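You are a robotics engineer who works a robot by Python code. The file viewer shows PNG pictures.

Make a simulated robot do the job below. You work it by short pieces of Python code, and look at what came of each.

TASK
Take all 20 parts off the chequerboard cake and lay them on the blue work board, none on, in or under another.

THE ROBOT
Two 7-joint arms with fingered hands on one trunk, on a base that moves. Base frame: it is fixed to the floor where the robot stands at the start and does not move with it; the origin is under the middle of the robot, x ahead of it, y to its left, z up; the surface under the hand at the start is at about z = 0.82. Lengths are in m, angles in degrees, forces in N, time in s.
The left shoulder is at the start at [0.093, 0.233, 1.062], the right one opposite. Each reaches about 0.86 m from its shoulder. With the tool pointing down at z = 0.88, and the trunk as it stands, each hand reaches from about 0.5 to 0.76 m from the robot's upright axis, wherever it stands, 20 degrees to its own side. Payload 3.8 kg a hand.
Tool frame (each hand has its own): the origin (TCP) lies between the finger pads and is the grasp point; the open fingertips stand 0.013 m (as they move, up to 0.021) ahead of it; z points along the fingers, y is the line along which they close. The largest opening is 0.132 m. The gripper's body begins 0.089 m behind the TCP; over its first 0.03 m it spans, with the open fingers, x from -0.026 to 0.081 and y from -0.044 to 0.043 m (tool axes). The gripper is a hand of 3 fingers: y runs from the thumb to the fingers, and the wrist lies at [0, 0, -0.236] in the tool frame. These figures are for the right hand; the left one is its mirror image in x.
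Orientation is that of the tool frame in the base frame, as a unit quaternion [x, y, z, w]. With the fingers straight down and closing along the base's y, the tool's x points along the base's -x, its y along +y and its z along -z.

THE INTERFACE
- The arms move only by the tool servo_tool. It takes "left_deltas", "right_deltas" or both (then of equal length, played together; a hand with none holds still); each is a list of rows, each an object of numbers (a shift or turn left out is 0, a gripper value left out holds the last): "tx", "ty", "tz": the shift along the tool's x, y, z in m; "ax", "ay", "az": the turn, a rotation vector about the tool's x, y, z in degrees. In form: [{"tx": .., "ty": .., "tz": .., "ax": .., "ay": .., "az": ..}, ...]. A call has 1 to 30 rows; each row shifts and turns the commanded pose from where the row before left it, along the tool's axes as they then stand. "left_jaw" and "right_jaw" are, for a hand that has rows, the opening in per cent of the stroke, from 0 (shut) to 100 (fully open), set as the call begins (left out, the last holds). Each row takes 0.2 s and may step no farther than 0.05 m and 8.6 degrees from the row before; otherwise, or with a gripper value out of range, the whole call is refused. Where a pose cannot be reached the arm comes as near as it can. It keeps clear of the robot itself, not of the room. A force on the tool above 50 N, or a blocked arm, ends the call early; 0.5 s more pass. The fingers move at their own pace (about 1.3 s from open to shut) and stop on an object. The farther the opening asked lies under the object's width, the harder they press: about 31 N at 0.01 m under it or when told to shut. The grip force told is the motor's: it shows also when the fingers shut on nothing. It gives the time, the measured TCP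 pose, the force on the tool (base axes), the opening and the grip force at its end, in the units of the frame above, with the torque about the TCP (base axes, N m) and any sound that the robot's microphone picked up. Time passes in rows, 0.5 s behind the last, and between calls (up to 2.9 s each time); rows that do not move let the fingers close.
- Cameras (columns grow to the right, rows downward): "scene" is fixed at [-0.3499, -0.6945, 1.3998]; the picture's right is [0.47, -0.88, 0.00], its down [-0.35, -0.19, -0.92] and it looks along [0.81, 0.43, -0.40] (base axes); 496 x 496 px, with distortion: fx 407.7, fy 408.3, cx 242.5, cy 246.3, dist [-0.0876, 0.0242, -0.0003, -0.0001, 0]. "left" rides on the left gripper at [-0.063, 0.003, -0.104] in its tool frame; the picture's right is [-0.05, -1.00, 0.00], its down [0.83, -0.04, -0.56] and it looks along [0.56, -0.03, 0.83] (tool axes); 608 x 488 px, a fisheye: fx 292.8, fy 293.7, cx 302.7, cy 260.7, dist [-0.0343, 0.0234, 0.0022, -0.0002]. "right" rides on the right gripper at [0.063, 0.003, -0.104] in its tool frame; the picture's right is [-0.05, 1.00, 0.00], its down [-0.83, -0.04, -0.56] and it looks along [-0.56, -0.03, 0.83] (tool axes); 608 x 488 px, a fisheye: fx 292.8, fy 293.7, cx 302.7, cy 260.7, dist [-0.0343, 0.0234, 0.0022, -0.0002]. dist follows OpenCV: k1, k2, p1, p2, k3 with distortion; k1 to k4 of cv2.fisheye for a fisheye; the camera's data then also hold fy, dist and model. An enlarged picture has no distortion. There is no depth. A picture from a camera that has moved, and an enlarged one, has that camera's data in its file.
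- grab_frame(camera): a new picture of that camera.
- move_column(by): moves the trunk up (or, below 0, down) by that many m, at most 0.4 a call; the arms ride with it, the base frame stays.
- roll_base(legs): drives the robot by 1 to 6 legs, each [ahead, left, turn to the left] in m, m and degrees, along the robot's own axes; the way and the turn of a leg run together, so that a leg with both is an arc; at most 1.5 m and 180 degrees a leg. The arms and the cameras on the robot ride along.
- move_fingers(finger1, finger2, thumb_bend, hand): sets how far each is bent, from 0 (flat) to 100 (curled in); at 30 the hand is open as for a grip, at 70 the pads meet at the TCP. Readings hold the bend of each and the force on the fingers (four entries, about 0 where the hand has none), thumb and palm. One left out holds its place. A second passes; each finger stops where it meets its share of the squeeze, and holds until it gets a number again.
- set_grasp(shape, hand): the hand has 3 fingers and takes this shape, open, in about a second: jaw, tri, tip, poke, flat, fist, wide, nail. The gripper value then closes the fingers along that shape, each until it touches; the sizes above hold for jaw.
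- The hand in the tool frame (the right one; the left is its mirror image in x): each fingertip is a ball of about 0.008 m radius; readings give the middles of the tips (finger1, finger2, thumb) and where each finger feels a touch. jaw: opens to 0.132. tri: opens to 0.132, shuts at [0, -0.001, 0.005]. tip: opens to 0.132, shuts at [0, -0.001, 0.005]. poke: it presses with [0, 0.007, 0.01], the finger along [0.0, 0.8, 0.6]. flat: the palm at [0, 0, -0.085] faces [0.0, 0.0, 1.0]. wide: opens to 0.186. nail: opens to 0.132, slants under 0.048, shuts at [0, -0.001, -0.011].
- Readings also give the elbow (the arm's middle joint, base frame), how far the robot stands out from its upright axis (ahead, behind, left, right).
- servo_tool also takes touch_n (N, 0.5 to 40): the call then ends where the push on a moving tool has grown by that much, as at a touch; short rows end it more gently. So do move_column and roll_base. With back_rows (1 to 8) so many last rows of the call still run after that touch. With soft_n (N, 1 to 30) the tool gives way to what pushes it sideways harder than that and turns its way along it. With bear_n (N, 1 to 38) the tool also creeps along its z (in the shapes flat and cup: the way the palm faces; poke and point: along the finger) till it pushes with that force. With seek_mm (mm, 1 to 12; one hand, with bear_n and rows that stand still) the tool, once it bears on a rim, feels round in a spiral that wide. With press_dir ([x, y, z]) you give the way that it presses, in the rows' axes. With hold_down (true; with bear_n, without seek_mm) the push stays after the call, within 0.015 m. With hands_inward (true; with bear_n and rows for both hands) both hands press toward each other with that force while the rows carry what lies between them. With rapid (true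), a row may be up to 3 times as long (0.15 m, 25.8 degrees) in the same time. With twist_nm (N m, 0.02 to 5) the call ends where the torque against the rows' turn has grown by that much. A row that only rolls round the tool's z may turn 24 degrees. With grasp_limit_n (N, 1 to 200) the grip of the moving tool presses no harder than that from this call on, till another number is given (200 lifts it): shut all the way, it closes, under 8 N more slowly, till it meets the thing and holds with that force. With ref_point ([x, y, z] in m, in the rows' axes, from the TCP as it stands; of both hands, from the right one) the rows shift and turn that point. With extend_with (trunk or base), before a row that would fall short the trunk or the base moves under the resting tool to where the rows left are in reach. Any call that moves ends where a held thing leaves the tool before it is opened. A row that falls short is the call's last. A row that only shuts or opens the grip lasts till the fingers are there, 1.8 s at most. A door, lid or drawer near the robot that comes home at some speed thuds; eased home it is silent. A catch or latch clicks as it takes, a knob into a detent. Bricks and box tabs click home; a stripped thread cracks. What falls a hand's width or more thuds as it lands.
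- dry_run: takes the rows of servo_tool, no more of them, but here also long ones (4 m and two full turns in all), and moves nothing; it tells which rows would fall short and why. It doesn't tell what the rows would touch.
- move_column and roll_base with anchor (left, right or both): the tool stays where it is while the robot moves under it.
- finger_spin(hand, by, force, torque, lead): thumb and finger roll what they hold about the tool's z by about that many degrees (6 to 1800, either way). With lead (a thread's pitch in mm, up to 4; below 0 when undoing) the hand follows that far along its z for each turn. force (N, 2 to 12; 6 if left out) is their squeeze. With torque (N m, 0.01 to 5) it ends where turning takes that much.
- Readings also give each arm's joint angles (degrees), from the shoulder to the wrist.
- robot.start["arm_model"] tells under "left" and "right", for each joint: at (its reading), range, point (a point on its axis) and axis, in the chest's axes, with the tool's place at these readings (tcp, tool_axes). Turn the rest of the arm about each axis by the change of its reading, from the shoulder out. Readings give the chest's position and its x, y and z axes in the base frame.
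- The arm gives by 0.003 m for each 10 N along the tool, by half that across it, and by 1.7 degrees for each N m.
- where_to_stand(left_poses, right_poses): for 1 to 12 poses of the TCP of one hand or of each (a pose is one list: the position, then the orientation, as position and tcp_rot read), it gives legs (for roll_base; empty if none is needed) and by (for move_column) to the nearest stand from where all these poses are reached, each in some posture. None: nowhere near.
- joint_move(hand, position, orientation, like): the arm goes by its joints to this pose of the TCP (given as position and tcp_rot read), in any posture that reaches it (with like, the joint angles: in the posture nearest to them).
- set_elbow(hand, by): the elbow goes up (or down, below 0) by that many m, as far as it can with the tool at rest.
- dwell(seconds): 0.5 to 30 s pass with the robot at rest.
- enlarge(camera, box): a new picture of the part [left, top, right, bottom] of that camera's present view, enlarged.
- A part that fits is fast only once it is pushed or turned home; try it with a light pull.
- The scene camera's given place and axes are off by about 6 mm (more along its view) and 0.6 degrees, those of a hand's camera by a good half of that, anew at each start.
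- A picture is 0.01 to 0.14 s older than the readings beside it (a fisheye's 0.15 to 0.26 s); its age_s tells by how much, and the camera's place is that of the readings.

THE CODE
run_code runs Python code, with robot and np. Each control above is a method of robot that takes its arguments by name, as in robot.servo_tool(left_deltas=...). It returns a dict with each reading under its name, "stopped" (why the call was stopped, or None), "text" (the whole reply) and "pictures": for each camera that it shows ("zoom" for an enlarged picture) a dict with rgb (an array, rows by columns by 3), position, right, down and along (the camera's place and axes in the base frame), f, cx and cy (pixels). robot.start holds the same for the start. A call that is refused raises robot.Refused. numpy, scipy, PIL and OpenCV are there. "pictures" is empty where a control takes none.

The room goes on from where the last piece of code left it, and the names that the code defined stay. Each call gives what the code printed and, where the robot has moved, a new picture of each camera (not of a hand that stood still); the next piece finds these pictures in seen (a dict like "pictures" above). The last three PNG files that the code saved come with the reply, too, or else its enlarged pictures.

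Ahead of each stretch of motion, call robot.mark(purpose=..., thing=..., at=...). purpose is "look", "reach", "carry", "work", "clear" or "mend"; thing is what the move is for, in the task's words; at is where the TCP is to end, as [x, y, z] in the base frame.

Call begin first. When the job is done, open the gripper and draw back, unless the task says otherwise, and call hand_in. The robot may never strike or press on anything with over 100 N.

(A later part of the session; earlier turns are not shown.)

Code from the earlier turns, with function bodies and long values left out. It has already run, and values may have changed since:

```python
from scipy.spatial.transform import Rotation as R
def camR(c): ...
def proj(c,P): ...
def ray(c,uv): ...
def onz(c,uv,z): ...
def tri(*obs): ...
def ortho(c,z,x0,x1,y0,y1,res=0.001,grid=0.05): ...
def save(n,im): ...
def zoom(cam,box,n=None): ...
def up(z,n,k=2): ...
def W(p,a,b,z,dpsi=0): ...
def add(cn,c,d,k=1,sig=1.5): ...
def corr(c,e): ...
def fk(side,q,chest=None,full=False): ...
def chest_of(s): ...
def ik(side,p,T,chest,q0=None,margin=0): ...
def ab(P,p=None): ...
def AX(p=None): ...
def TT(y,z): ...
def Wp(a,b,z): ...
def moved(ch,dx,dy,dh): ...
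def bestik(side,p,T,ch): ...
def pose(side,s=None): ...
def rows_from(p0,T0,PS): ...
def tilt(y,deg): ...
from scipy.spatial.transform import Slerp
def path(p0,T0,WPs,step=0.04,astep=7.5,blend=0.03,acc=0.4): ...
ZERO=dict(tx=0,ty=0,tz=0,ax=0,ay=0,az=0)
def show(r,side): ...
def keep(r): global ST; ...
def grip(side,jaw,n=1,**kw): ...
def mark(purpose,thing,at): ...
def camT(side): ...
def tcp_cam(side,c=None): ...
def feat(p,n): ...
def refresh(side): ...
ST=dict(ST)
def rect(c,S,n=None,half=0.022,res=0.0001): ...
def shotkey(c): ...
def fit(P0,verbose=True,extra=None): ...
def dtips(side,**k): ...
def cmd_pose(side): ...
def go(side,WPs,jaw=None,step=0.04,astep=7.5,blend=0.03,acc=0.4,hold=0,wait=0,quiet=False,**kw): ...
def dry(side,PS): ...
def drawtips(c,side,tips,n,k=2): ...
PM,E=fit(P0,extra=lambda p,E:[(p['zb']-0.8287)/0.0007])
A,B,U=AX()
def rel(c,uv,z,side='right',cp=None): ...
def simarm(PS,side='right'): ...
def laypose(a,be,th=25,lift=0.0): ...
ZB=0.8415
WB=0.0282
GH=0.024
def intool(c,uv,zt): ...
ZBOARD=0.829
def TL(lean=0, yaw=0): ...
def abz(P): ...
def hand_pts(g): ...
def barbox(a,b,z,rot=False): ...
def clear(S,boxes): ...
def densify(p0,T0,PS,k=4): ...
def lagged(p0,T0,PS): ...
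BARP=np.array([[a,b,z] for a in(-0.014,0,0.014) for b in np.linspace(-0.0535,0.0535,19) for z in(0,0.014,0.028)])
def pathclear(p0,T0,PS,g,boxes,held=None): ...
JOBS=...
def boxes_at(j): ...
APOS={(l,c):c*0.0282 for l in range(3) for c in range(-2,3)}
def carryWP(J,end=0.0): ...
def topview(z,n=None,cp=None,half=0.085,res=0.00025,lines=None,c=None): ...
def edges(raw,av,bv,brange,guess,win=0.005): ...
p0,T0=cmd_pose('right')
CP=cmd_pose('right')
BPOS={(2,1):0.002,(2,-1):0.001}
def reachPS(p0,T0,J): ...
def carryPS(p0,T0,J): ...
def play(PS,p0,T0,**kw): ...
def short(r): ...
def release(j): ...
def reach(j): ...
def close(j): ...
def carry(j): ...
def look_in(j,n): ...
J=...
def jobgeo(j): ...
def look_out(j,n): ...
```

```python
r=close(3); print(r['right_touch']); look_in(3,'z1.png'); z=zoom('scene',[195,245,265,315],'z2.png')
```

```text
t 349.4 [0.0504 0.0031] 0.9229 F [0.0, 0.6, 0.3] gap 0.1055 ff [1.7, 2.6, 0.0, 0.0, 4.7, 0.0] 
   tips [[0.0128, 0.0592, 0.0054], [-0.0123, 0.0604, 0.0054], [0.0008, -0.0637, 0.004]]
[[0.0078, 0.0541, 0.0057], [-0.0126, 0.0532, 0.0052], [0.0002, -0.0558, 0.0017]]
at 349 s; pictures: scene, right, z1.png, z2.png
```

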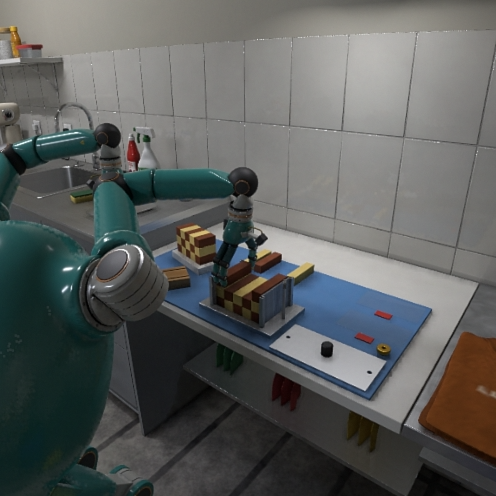

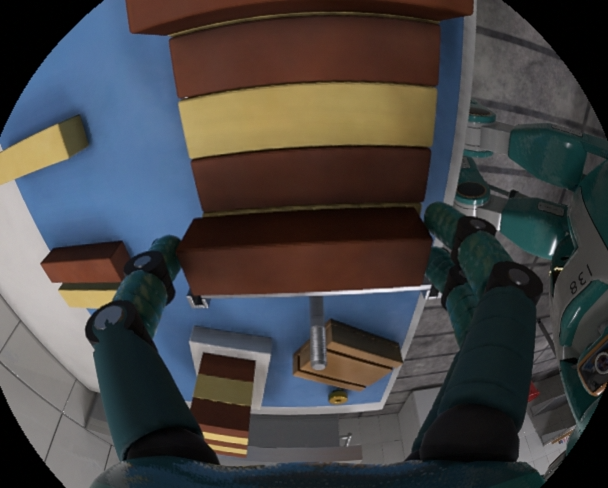

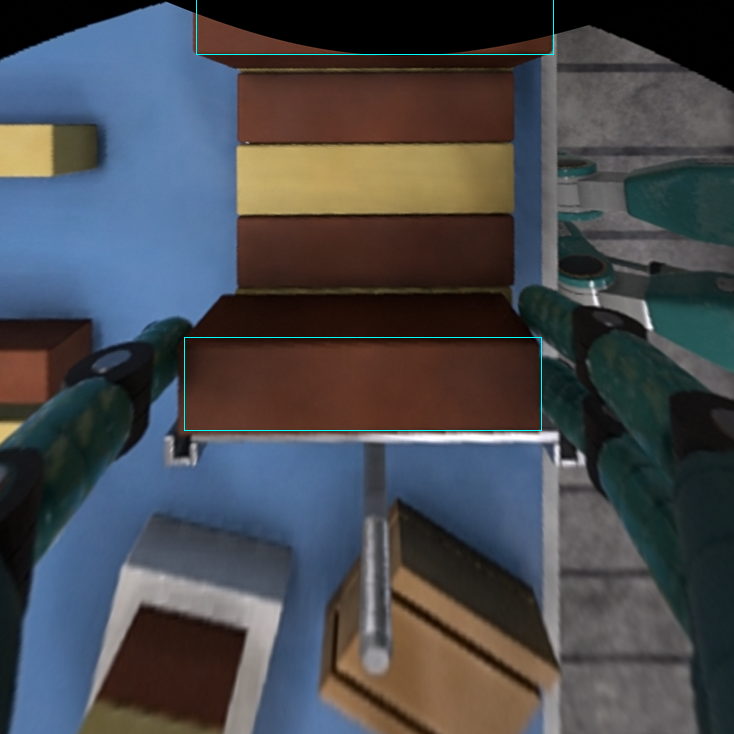

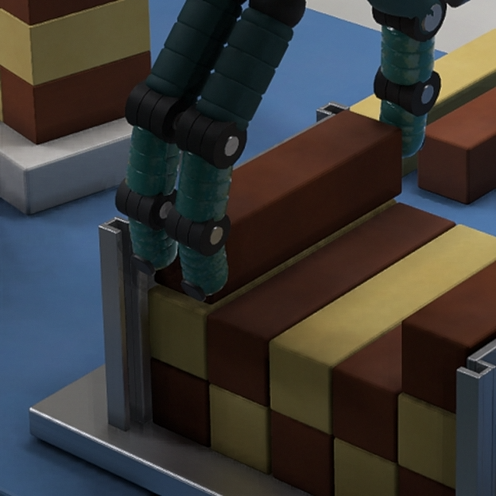

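```python
r=carry(3); print(r['right_touch'],r['right_fingertips']); look_out(3,'z1.png')
```

```text
carry 3 17 hand 0.0019 wall1 bar 0.0046 wall1 every row is in reach
t 353.1 [0.0658 0.2242] 0.8519 F [0.7, -0.6, 0.6] gap 0.1025 ff [4.5, 6.5, 0.0, 0.0, 11.8, 0.0] 
[[0.008, 0.0541, 0.0062], [-0.012, 0.054, 0.0046], [0.0006, -0.0556, 0.0021]] [[0.0128, 0.0592, 0.0054], [-0.0123, 0.0604, 0.0054], [0.0002, -0.0618, 0.0043]]
at 353 s; pictures: scene, right, z1.png
```

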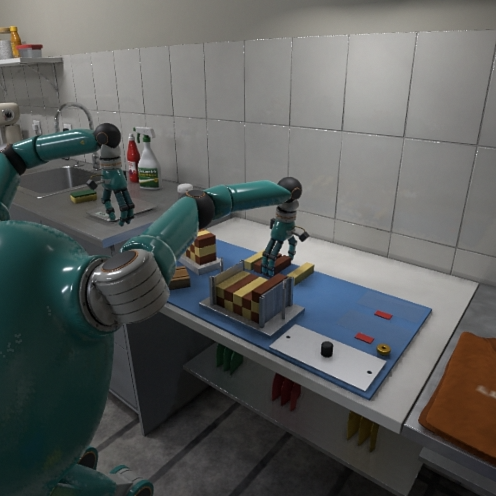

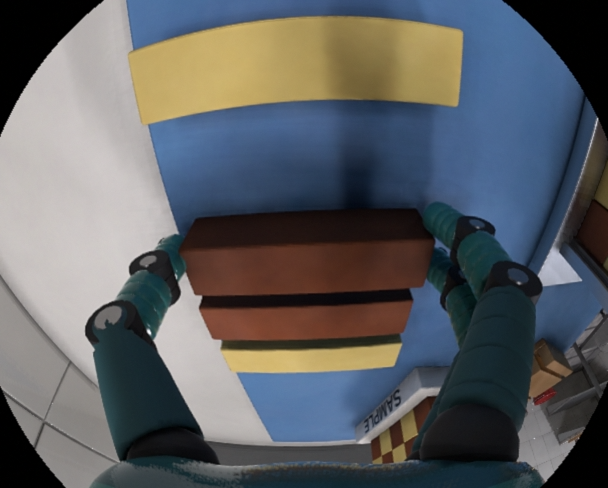

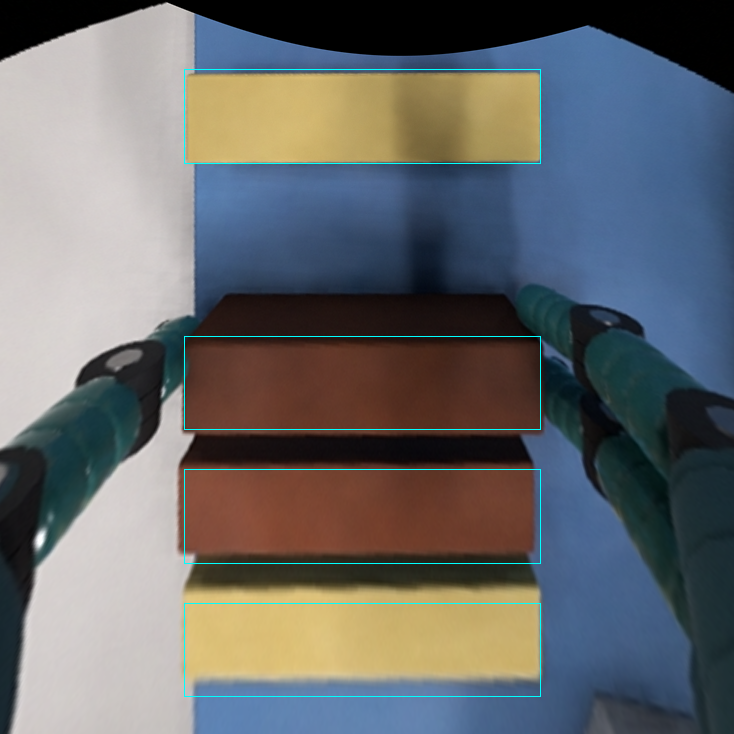

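```python
APOS[(2,-2)]=-0.0574; BPOS[(2,-2)]=0.001
release(3); reach(4); look_in(4,'z1.png'); r=close(4); print(r['right_touch']); look_in(4,'z2.png')
```

```text
t 354.4 [0.0658 0.2242] 0.8521 F [-1.1, -0.5, 0.1] gap 0.1242 ff [0.0, 0.0, 0.0, 0.0, 0.0, 0.0] 
reach 4 16 hand 0.0031 postN-1 every row is in reach
t 357.9 [-0.0528 -0.0005] 0.921 F [0.3, -0.5, -0.1] gap 0.1245 ff [0.0, 0.0, 0.1, 0.1, 0.1, 0.0] 
t 359.2 [-0.0527 -0.0005] 0.9214 F [0.0, 0.7, -0.2] gap 0.1062 ff [2.0, 2.8, 0.0, 0.1, 5.5, 0.0] 
   tips [[0.0125, 0.0599, 0.006], [-0.0121, 0.0591, 0.0052], [0.0001, -0.0627, 0.0055]]
[[0.0112, 0.0543, 0.0047], [-0.0093, 0.0534, 0.0052], [0.0002, -0.0554, 0.001]]
at 359 s; pictures: scene, right, z1.png, z2.png
```

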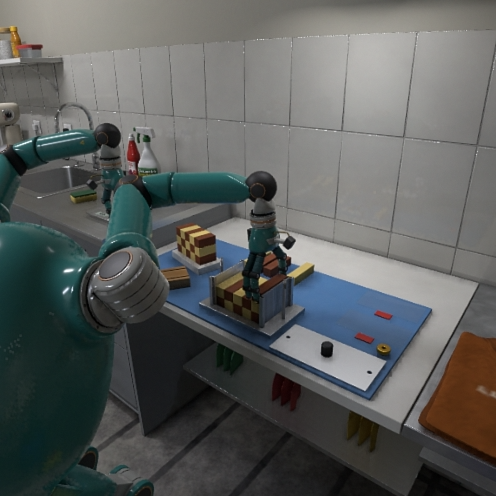

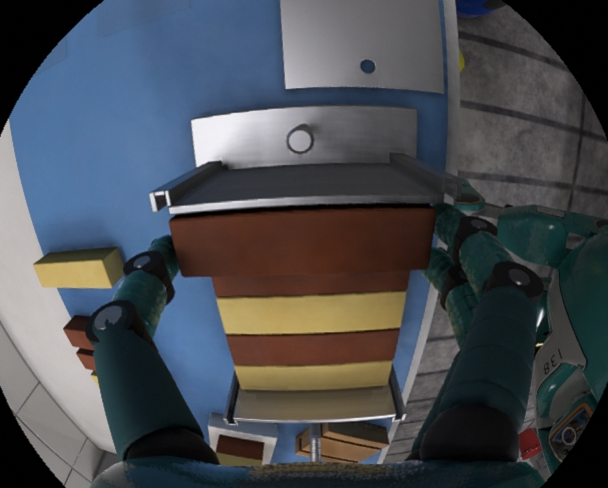

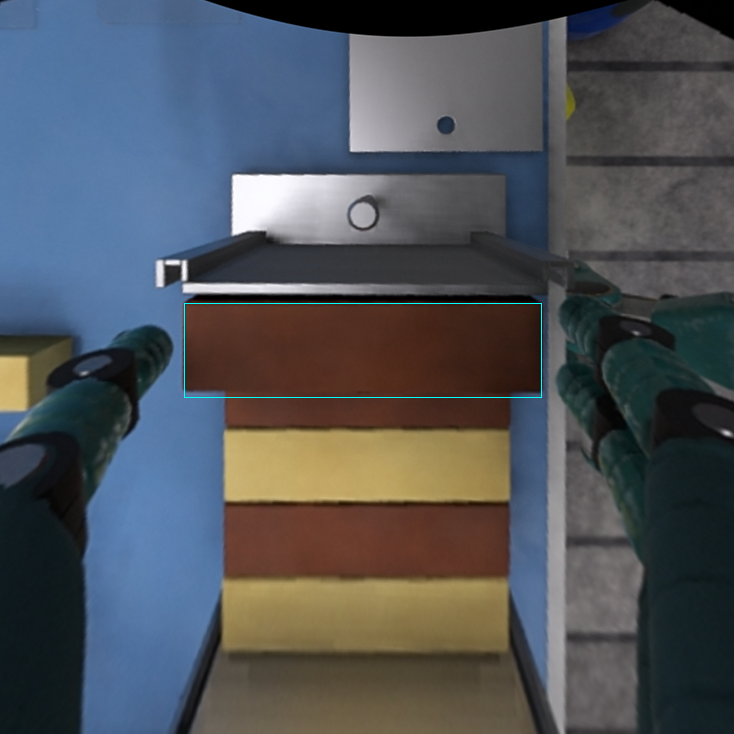

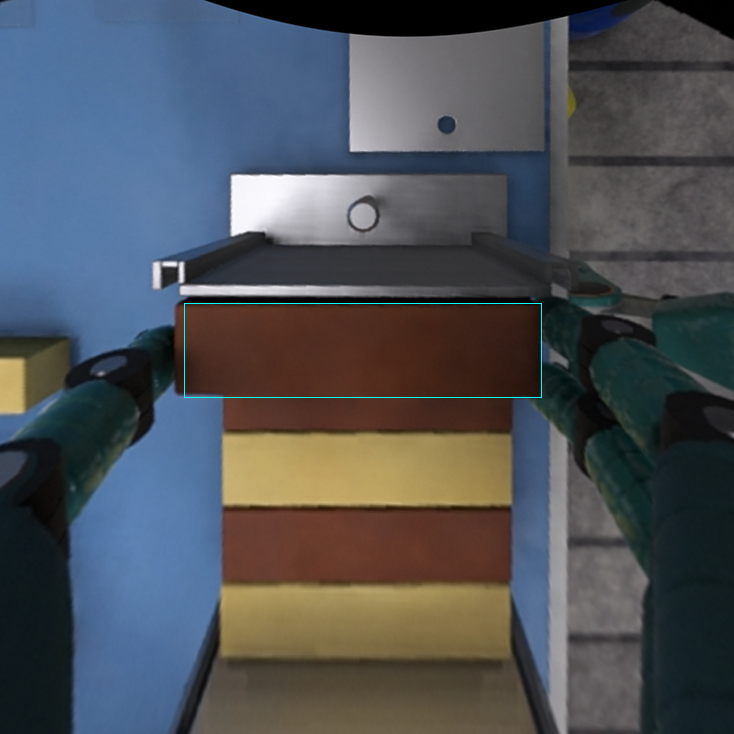

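```python
carry(4); release(4); look_out(4,'z1.png')
reach(5); look_in(5,'z2.png'); r=close(5); print(r['right_touch']); look_in(5,'z3.png')
```

```text
carry 4 18 hand 0.0015 postN-1 bar 0.0031 wall-1 every row is in reach
t 363.0 [0.0374 0.2221] 0.851 F [0.1, -1.1, -0.5] gap 0.1029 ff [5.6, 5.7, 0.0, 0.0, 11.6, 0.0] 
t 364.3 [0.0375 0.2221] 0.851 F [-0.8, 0.0, 0.3] gap 0.1212 ff [0.0, 0.1, 0.0, 0.0, 0.0, 0.0] 
reach 5 14 hand 0.0058 out4 every row is in reach
t 367.3 [ 0.0008 -0.0004] 0.8946 F [-0.4, -1.3, -0.6] gap 0.1212 ff [0.1, 0.1, 0.0, 0.0, 0.0, 0.1] 
t 368.8 [ 0.0006 -0.0004] 0.8948 F [-0.9, 0.4, 0.1] gap 0.1054 ff [5.7, 6.1, 0.0, 0.0, 11.4, 0.0] 
   tips [[0.0116, 0.0599, 0.0064], [-0.0118, 0.0598, 0.0052], [-0.0003, -0.0616, 0.0047]]
[[0.0114, 0.0538, 0.0062], [-0.0121, 0.054, 0.0048], [-0.0006, -0.0564, 0.0022]]
at 369 s; pictures: scene, right, z1.png, z2.png, z3.png
```

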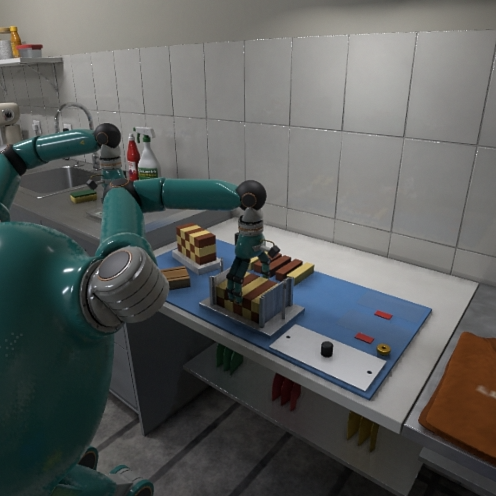

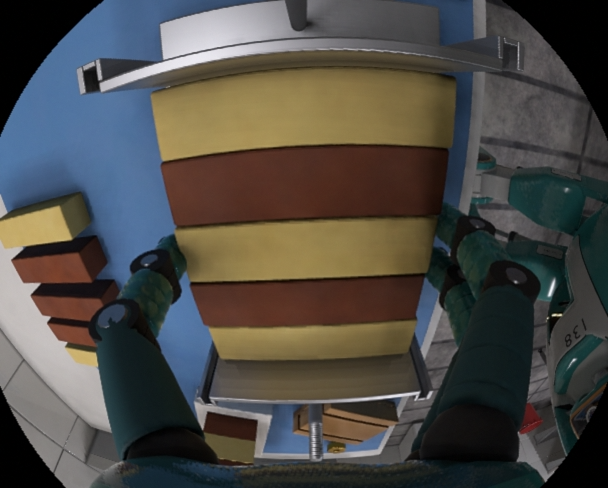

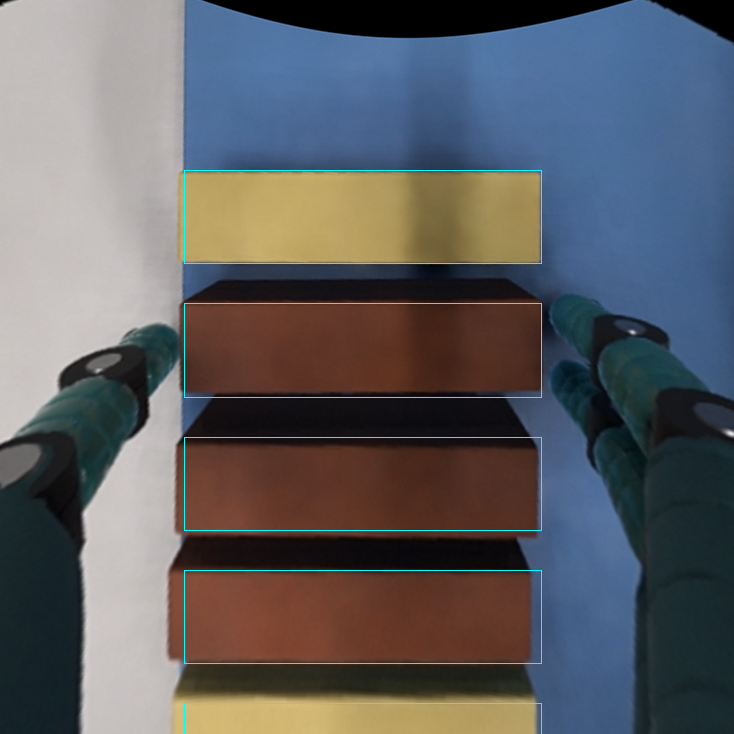

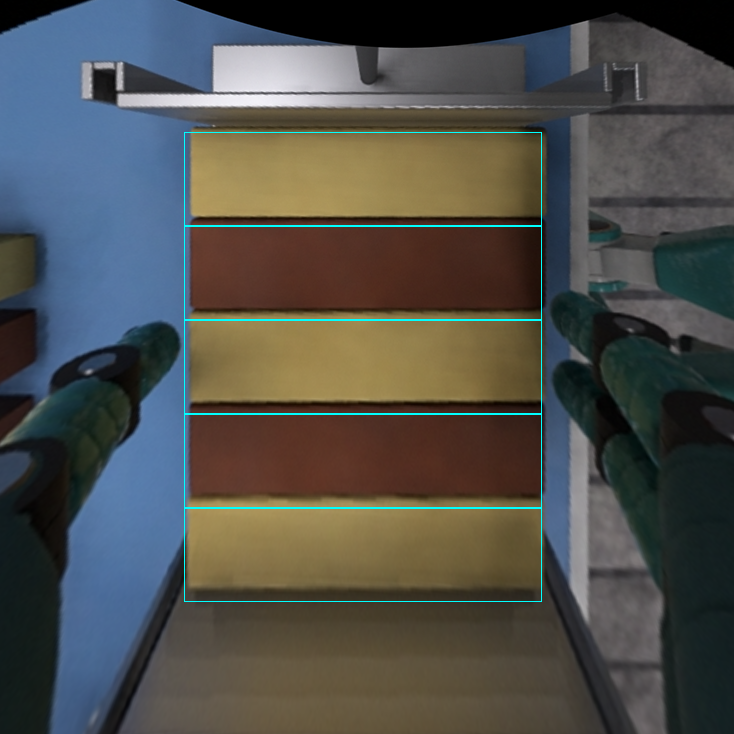

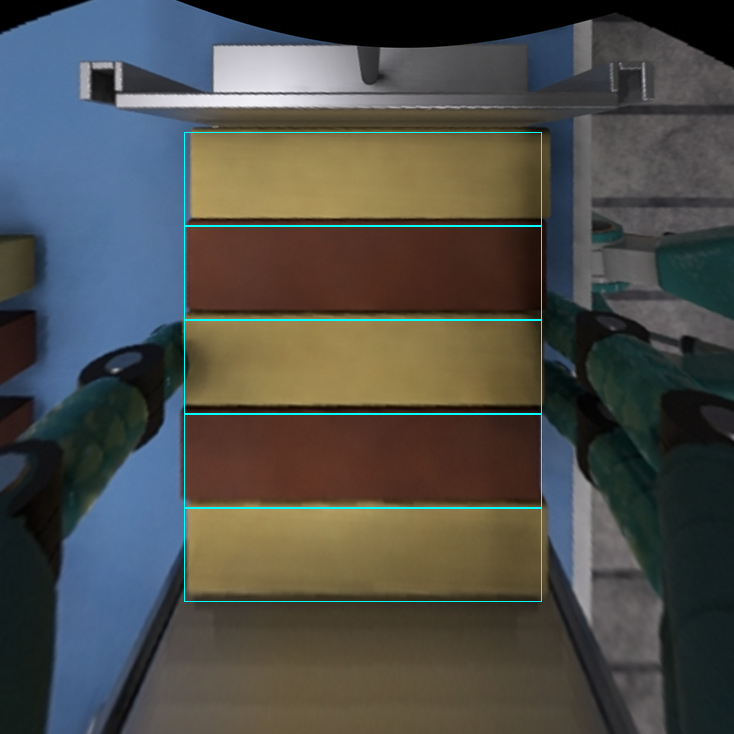

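```python
APOS.update({(1,0):-0.0012,(1,1):0.0268,(1,-1):-0.0295,(1,2):0.0552,(1,-2):-0.0574}); BPOS.update({(1,-2):-0.0015,(1,-1):-0.0008,(1,1):0.0005,(1,2):-0.001})
carry(5); release(5)
reach(6); close(6); look_in(6,'z1.png'); carry(6); release(6); look_out(6,'z2.png')
reach(7); close(7); look_in(7,'z3.png')
```

```text
carry 5 17 hand 0.0090 out2 bar 0.0109 out2 every row is in reach
t 372.5 [-0.0472  0.2232] 0.8526 F [0.7, -1.1, -0.4] gap 0.1047 ff [5.3, 5.9, 0.0, 0.0, 11.6, 0.0] 
t 373.8 [-0.0471  0.223 ] 0.8522 F [-0.7, 0.9, -0.7] gap 0.1215 ff [0.1, 0.0, 0.0, 0.0, 0.0, 0.0] 
reach 6 14 hand 0.0061 own every row is in reach
t 376.9 [-0.0267 -0.0024] 0.8942 F [0.7, 0.2, 1.1] gap 0.1217 ff [0.1, 0.1, 0.0, 0.1, 0.1, 0.1] 
t 378.0 [-0.0266 -0.0024] 0.8943 F [0.2, 0.2, 0.4] gap 0.1081 ff [0.2, 0.4, 0.0, 0.0, 0.6, 0.0] 
   tips [[0.0123, 0.0617, 0.0049], [-0.0117, 0.0617, 0.005], [-0.0001, -0.064, 0.0033]]
carry 6 18 hand 0.0078 out5 bar 0.0108 out5 every row is in reach
t 381.8 [-0.0858  0.2242] 0.8531 F [-0.4, 0.0, 0.7] gap 0.105 ff [5.5, 6.0, 0.0, 0.0, 11.5, 0.1] 
t 383.1 [-0.0858  0.2242] 0.8533 F [-0.4, -0.2, -0.1] gap 0.1208 ff [0.0, 0.0, 0.0, 0.0, 0.0, 0.0] 
reach 7 15 hand 0.0055 out6 every row is in reach
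t 386.5 [ 0.0243 -0.0014] 0.8938 F [-0.3, 0.0, 0.0] gap 0.1209 ff [0.1, 0.0, 0.1, 0.0, 0.1, 0.0] 
t 387.6 [ 0.0243 -0.0013] 0.8939 F [-0.4, -0.1, 1.2] gap 0.1072 ff [1.9, 2.8, 0.0, 0.0, 5.0, 0.0] 
   tips [[0.0127, 0.0616, 0.006], [-0.0118, 0.0615, 0.0049], [-0.0007, -0.0632, 0.0043]]
at 388 s; pictures: scene, right, z1.png, z2.png, z3.png
```

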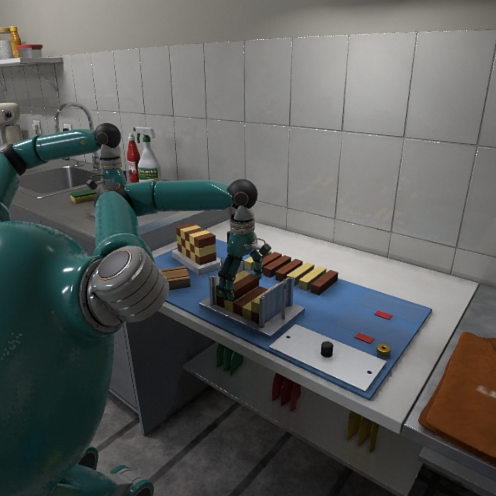

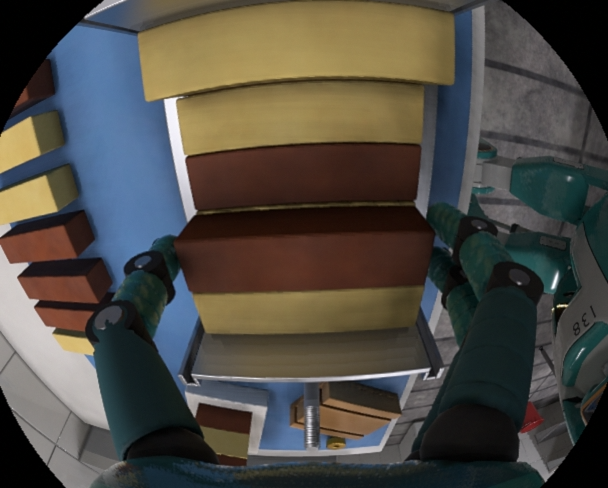

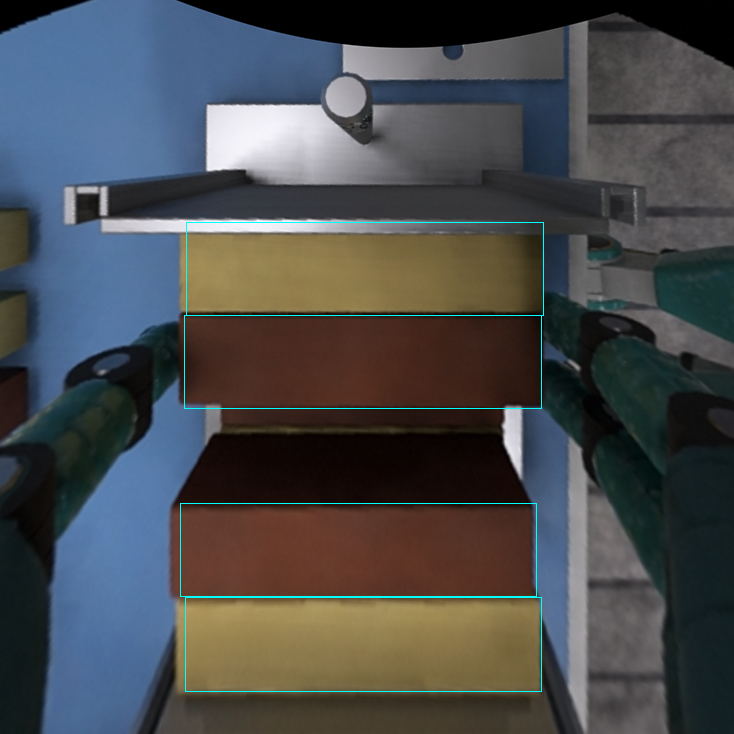

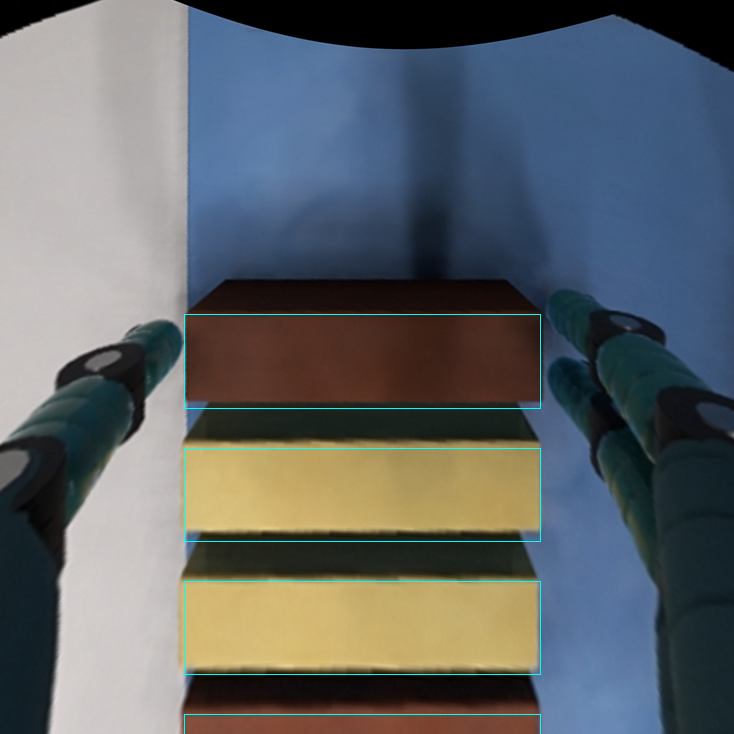

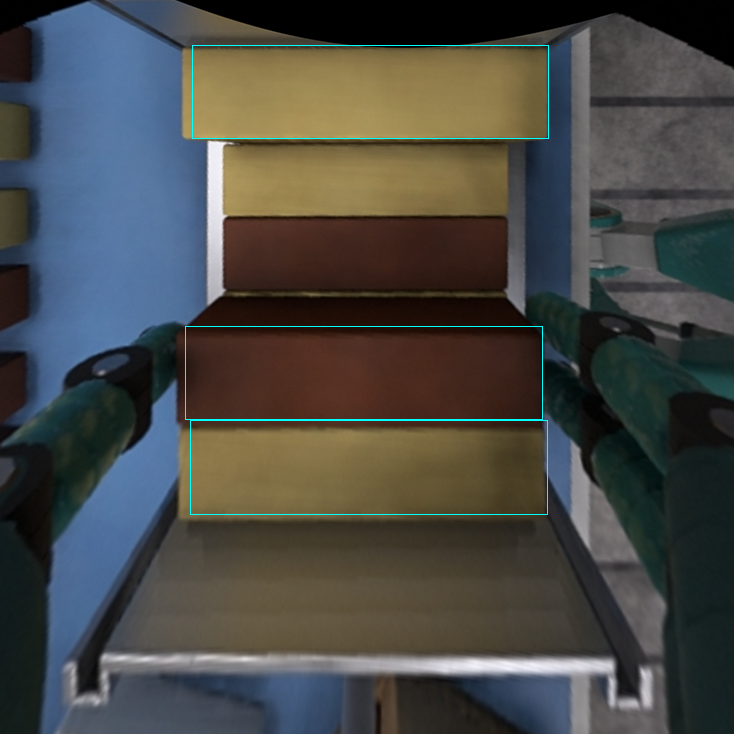

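```python
BPOS.update({(1,-2):0.0,(1,2):0.0005}); APOS[(1,2)]=0.056
def carry(j):
    J=jobgeo(j); p0,T0=cmd_pose('right'); PS=carryPS(p0,T0,J); d=dry('right',PS)
    if ST['right_finger forces'][4]<4: PS=[(p0,T0)]+PS
    bx={k:v for k,v in boxes_at(j).items() if not k.startswith('in%d'%J['l'])}
    print('carry',j,len(PS),pathclear(p0,T0,PS,0.107,bx,J['held']),d[:120]); assert d.startswith('every row')
    mark('carry',J['name'],J['P']); r=play(PS,p0,T0); assert r['right_finger_gap']>0.095; return r
carry(7); look_out(7,'z1.png'); z=zoom('scene',[180,210,340,340],'z2.png')
```

```text
carry 7 25 hand 0.0108 board bar 0.0165 stud1 every row is in reach
t 392.9 [0.1169 0.1417] 0.8516 F [1.0, -0.1, 0.2] gap 0.1043 ff [5.0, 5.9, 0.0, 0.0, 11.0, 0.0]
at 393 s; pictures: scene, right, z1.png, z2.png
```

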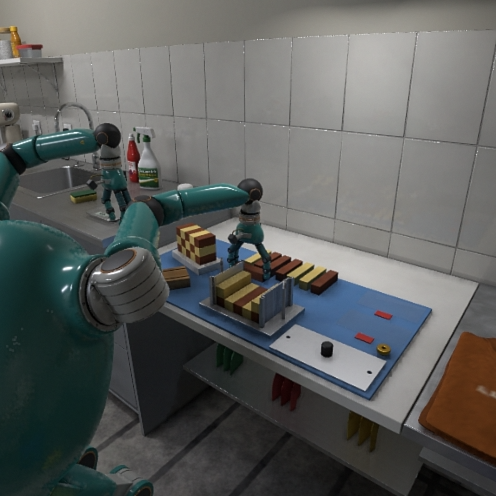

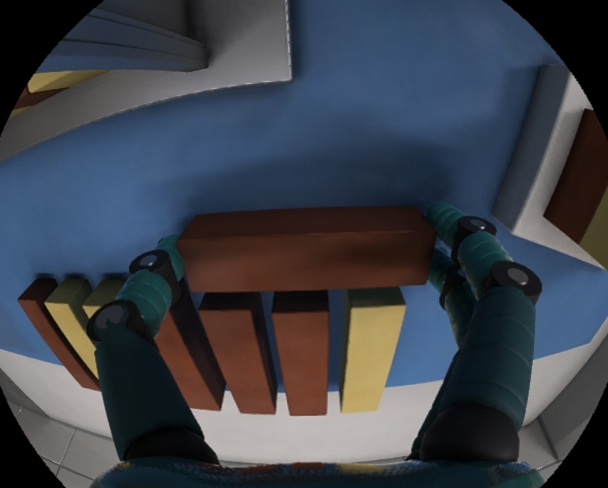

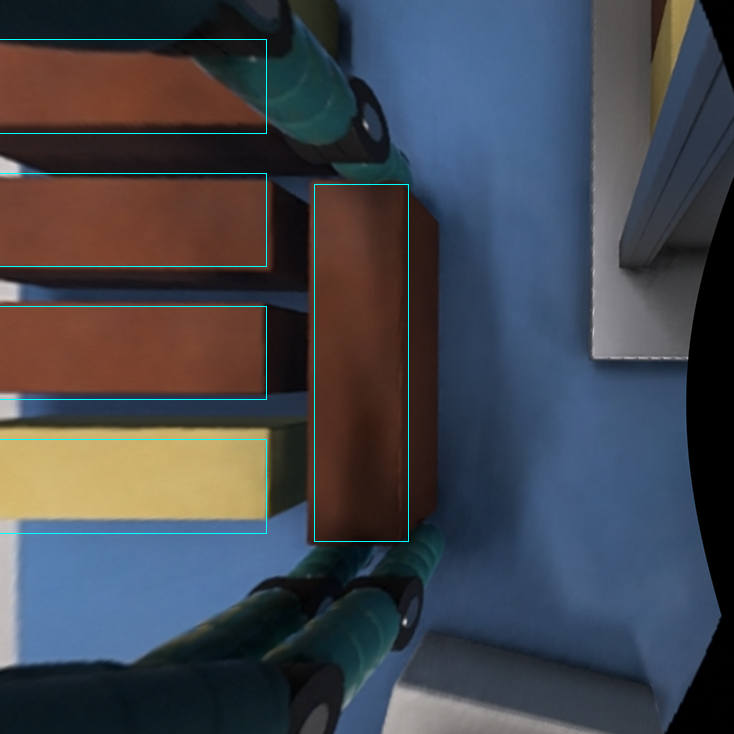

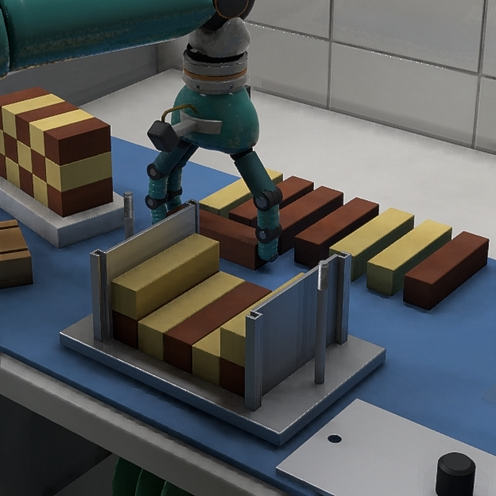

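```python
release(7); reach(8); look_in(8,'z1.png'); z=zoom('scene',[190,240,270,320],'z2.png')
```

```text
t 394.1 [0.1166 0.1419] 0.8519 F [0.3, -0.8, 0.3] gap 0.124 ff [0.1, 0.1, 0.0, 0.0, 0.0, 0.1] 
reach 8 23 hand 0.0047 postN1 every row is in reach
t 399.2 [ 0.0507 -0.0021] 0.8933 F [-0.5, 0.3, -0.1] gap 0.1242 ff [0.0, 0.0, 0.1, 0.0, 0.0, 0.0]
at 399 s; pictures: scene, right, z1.png, z2.png
```

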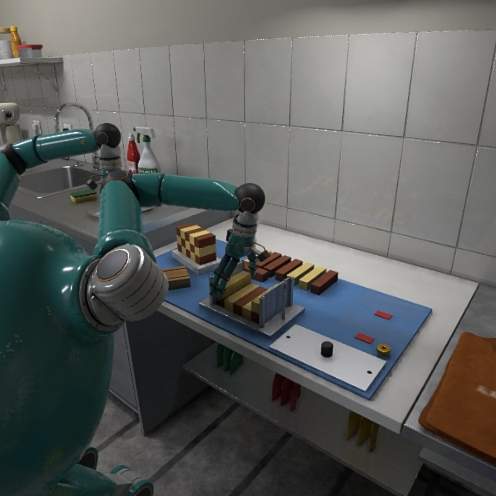

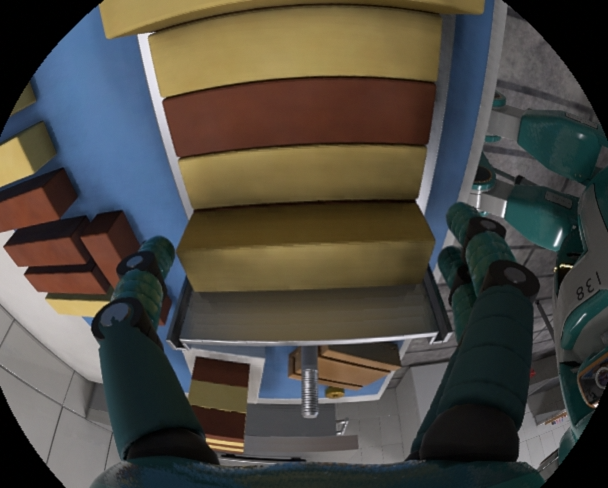

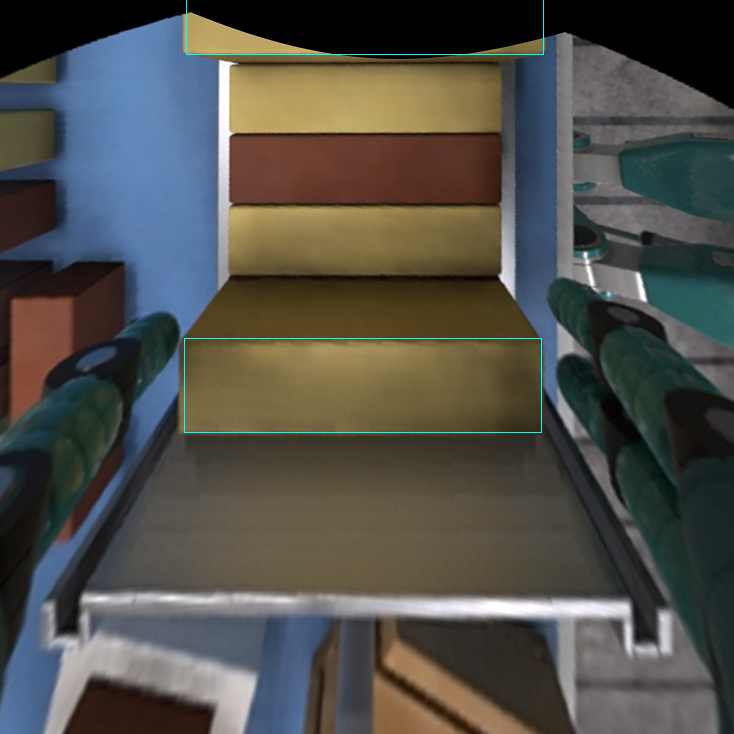

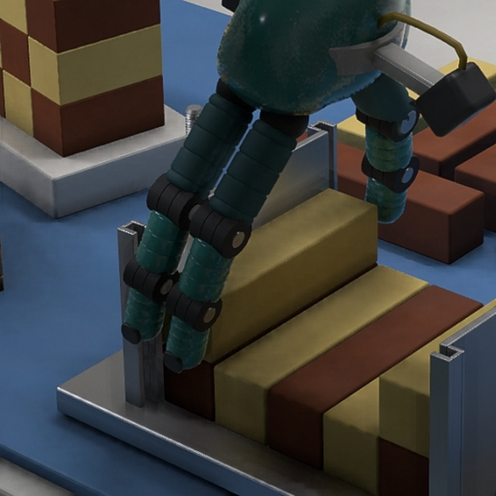

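```python
r=close(8); print(r['right_touch']); assert max(abs(x) for x in r['right_force'])<4
carry(8); release(8); look_out(8,'z1.png')
reach(9); r=close(9); print(r['right_touch']); look_in(9,'z2.png')
```

```text
t 400.5 [ 0.0508 -0.0019] 0.8934 F [0.0, 0.0, -0.4] gap 0.1074 ff [3.2, 3.5, 0.0, 0.0, 7.0, 0.0] 
   tips [[0.0125, 0.06, 0.0057], [-0.0124, 0.0593, 0.0059], [0.0, -0.0618, 0.0046]]
[[0.0087, 0.0546, 0.0057], [-0.0118, 0.0539, 0.0059], [-0.0003, -0.0558, 0.0014]]
carry 8 19 hand 0.0032 wall1 bar 0.0051 wall1 every row is in reach
t 404.6 [-0.133   0.2234] 0.8517 F [-0.2, 1.2, -0.4] gap 0.1044 ff [5.0, 5.9, 0.0, 0.0, 11.2, 0.0] 
t 405.9 [-0.1332  0.2233] 0.852 F [-0.4, 0.4, -0.4] gap 0.1254 ff [0.1, 0.1, 0.0, 0.1, 0.0, 0.0] 
reach 9 15 hand 0.0041 postN-1 every row is in reach
t 409.2 [-0.0515 -0.0031] 0.8927 F [-0.9, -0.3, 0.0] gap 0.1258 ff [0.1, 0.0, 0.1, 0.0, 0.0, 0.0] 
t 410.9 [-0.0514 -0.0031] 0.8931 F [-0.7, 0.6, 0.0] gap 0.1044 ff [6.4, 4.9, 0.0, 0.1, 11.8, 0.0] 
   tips [[0.0121, 0.0601, 0.0056], [-0.0122, 0.0591, 0.0056], [-0.0002, -0.0624, 0.0042]]
[[0.0114, 0.0545, 0.005], [-0.0088, 0.0537, 0.0065], [0.0002, -0.0565, 0.0019]]
at 411 s; pictures: scene, right, z1.png, z2.png
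```

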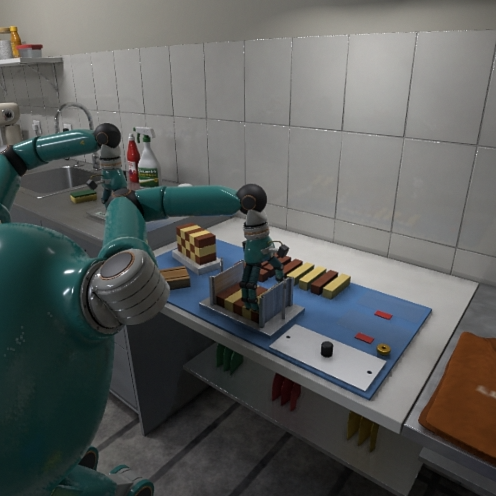

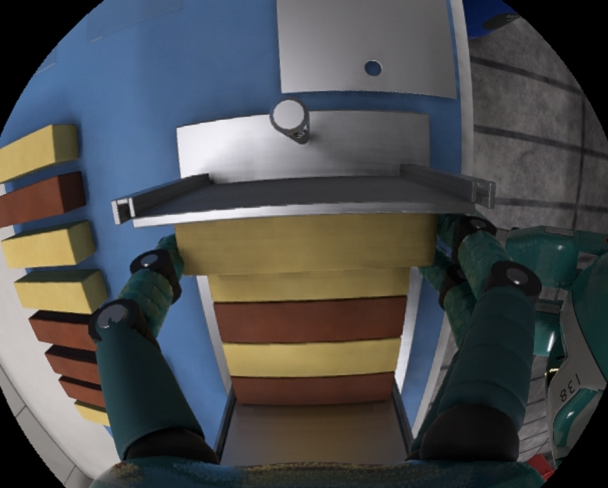

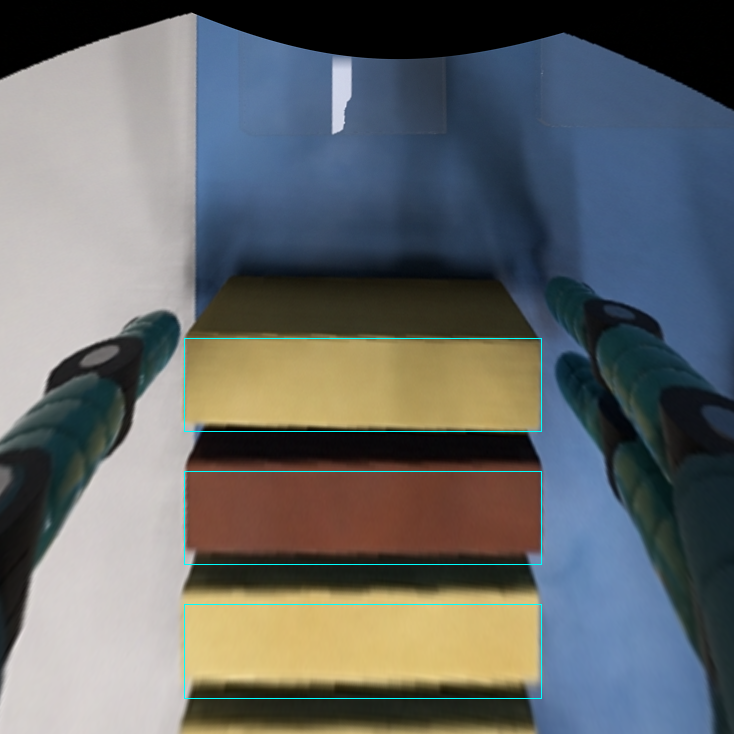

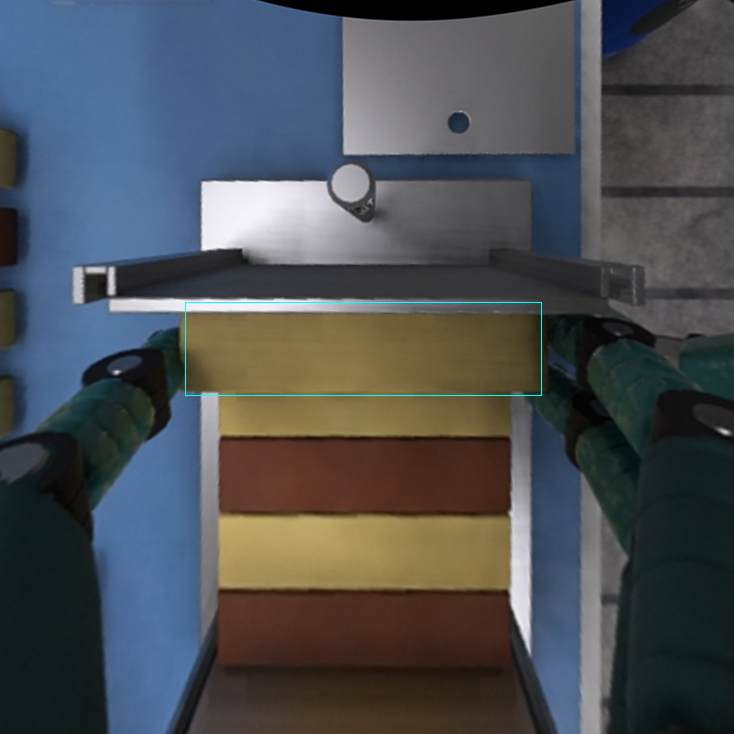

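```python
raw,av,bv=topview(ZB+WB,half=0.14,res=0.0003); e=edges(raw,av,bv,(-0.03,0.03),[-0.0141,0.0141,0.0423]); print(e)
for c in range(-2,3): APOS[(0,c)]=c*0.0282+float(np.clip(np.mean(e-[-0.0141,0.0141,0.0423]),-0.001,0.001))*(abs(c)<2)
APOS[(0,-2)]=-0.0572; APOS[(0,2)]=0.056; print(APOS[(0,0)])
carry(9); release(9); look_out(9,'z1.png')
reach(10); r=close(10); print(r['right_touch']); look_in(10,'z2.png')
```

```text
[-0.0155  0.0145  0.0421]
-0.0004157279116227634
carry 9 19 hand 0.0017 postN-1 bar 0.0034 wall-1 every row is in reach
t 415.0 [-0.1624  0.2228] 0.8536 F [-0.5, 0.2, -0.4] gap 0.1031 ff [6.4, 4.7, 0.1, 0.1, 11.7, 0.0] 
t 416.3 [-0.1627  0.2226] 0.8539 F [-0.1, 0.5, 0.7] gap 0.121 ff [0.0, 0.0, 0.0, 0.0, 0.1, 0.1] 
reach 10 16 hand 0.0058 out9 every row is in reach
t 419.9 [-0.     -0.0018] 0.8637 F [0.1, 0.6, 0.3] gap 0.1215 ff [0.0, 0.1, 0.0, 0.0, 0.0, 0.0] 
t 421.4 [-0.0004 -0.0018] 0.864 F [-0.2, -0.6, -0.8] gap 0.1052 ff [5.9, 5.8, 0.0, 0.1, 11.5, 0.1] 
   tips [[0.0123, 0.0595, 0.0052], [-0.0114, 0.0594, 0.0059], [0.0002, -0.0624, 0.0036]]
[[0.0127, 0.054, 0.0047], [-0.0111, 0.0539, 0.0055], [-0.0006, -0.0561, 0.0022]]
at 421 s; pictures: scene, right, z1.png, z2.png
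```

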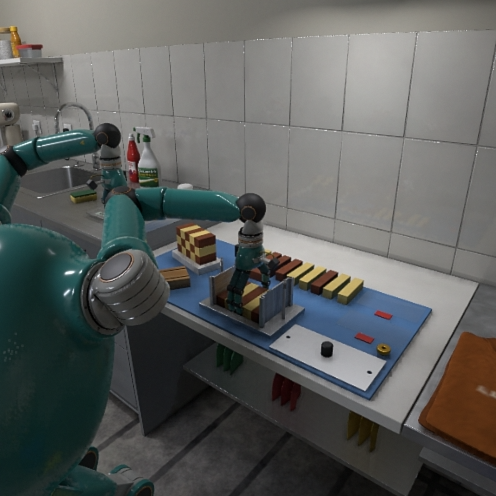

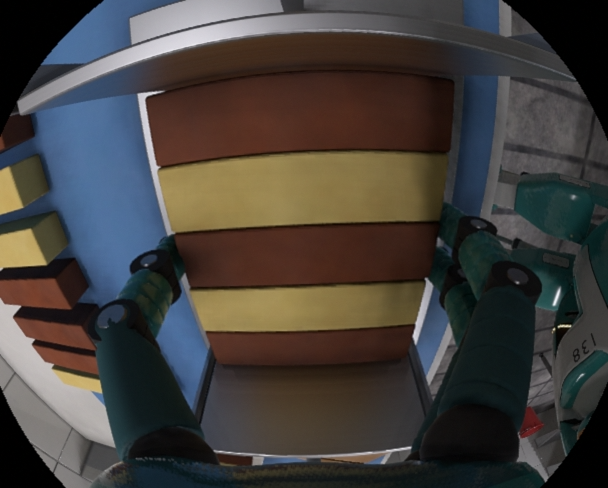

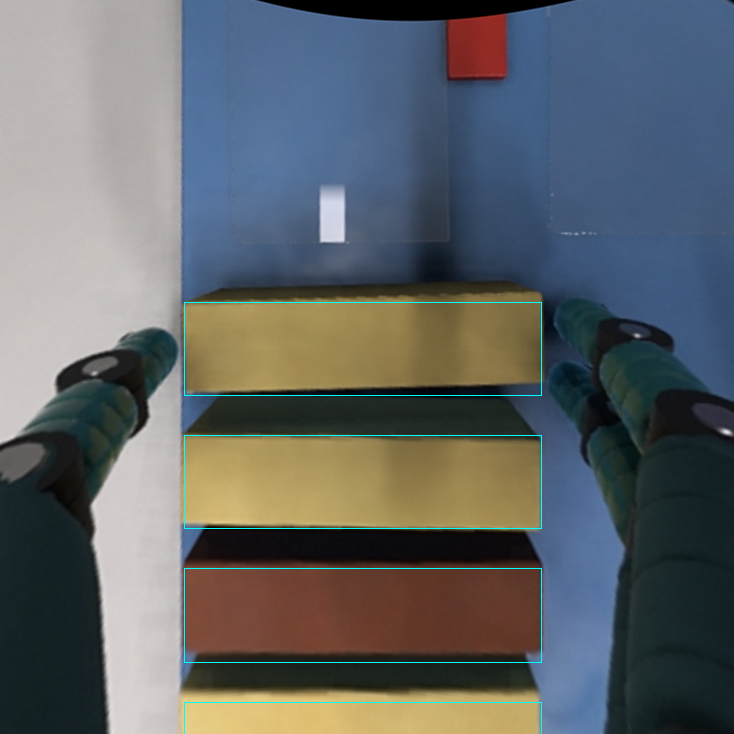

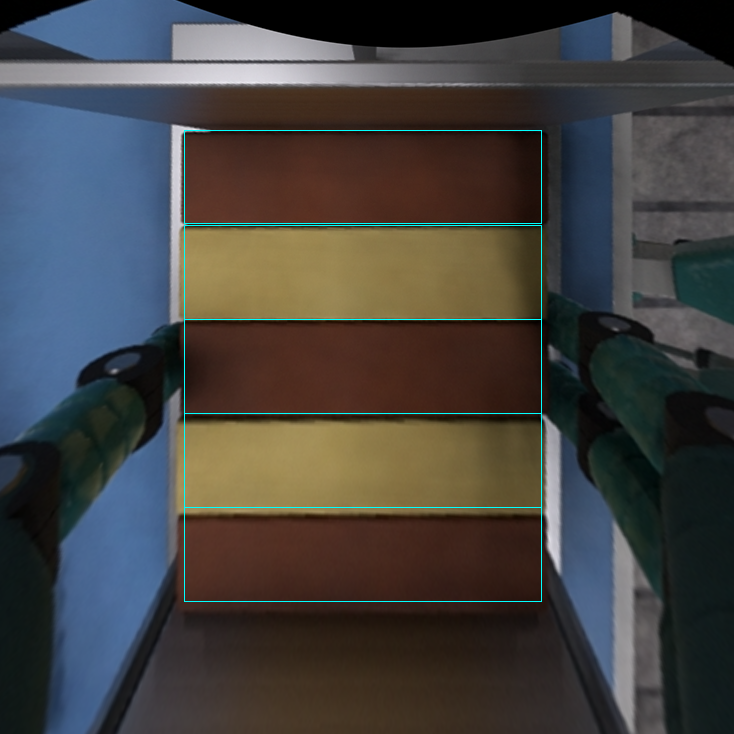

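```python
BPOS[(0,1)]=0.001
carry(10); release(10); look_out(10,'z1.png')
reach(11); close(11); look_in(11,'z2.png'); carry(11); look_out(11,'z3.png')
```

```text
carry 10 26 hand 0.0088 out4 bar 0.0493 postF-1 every row is in reach
t 426.9 [-0.0289  0.1432] 0.8528 F [0.2, -0.8, 0.6] gap 0.1044 ff [5.9, 5.8, 0.0, 0.0, 11.5, 0.0] 
t 428.2 [-0.0288  0.1432] 0.8529 F [-0.2, -0.2, -0.5] gap 0.1212 ff [0.0, 0.0, 0.1, 0.1, 0.0, 0.0] 
reach 11 23 hand 0.0059 own every row is in reach
t 433.0 [0.027  0.0007] 0.8649 F [1.0, -0.4, -0.8] gap 0.1212 ff [0.1, 0.0, 0.0, 0.0, 0.0, 0.0] 
t 434.1 [0.027  0.0011] 0.8654 F [0.6, -0.3, 0.7] gap 0.1081 ff [2.4, 2.2, 0.0, 0.0, 4.8, 0.0] 
   tips [[0.0122, 0.0606, 0.0042], [-0.0127, 0.0599, 0.0061], [-0.0007, -0.0618, 0.004]]
carry 11 26 hand 0.0094 out7 bar 0.0156 stud1 every row is in reach
t 439.6 [0.1153 0.1018] 0.8538 F [-0.9, -0.6, -0.7] gap 0.1045 ff [6.0, 5.3, 0.1, 0.0, 11.3, 0.0]
at 440 s; pictures: scene, right, z1.png, z2.png, z3.png
```

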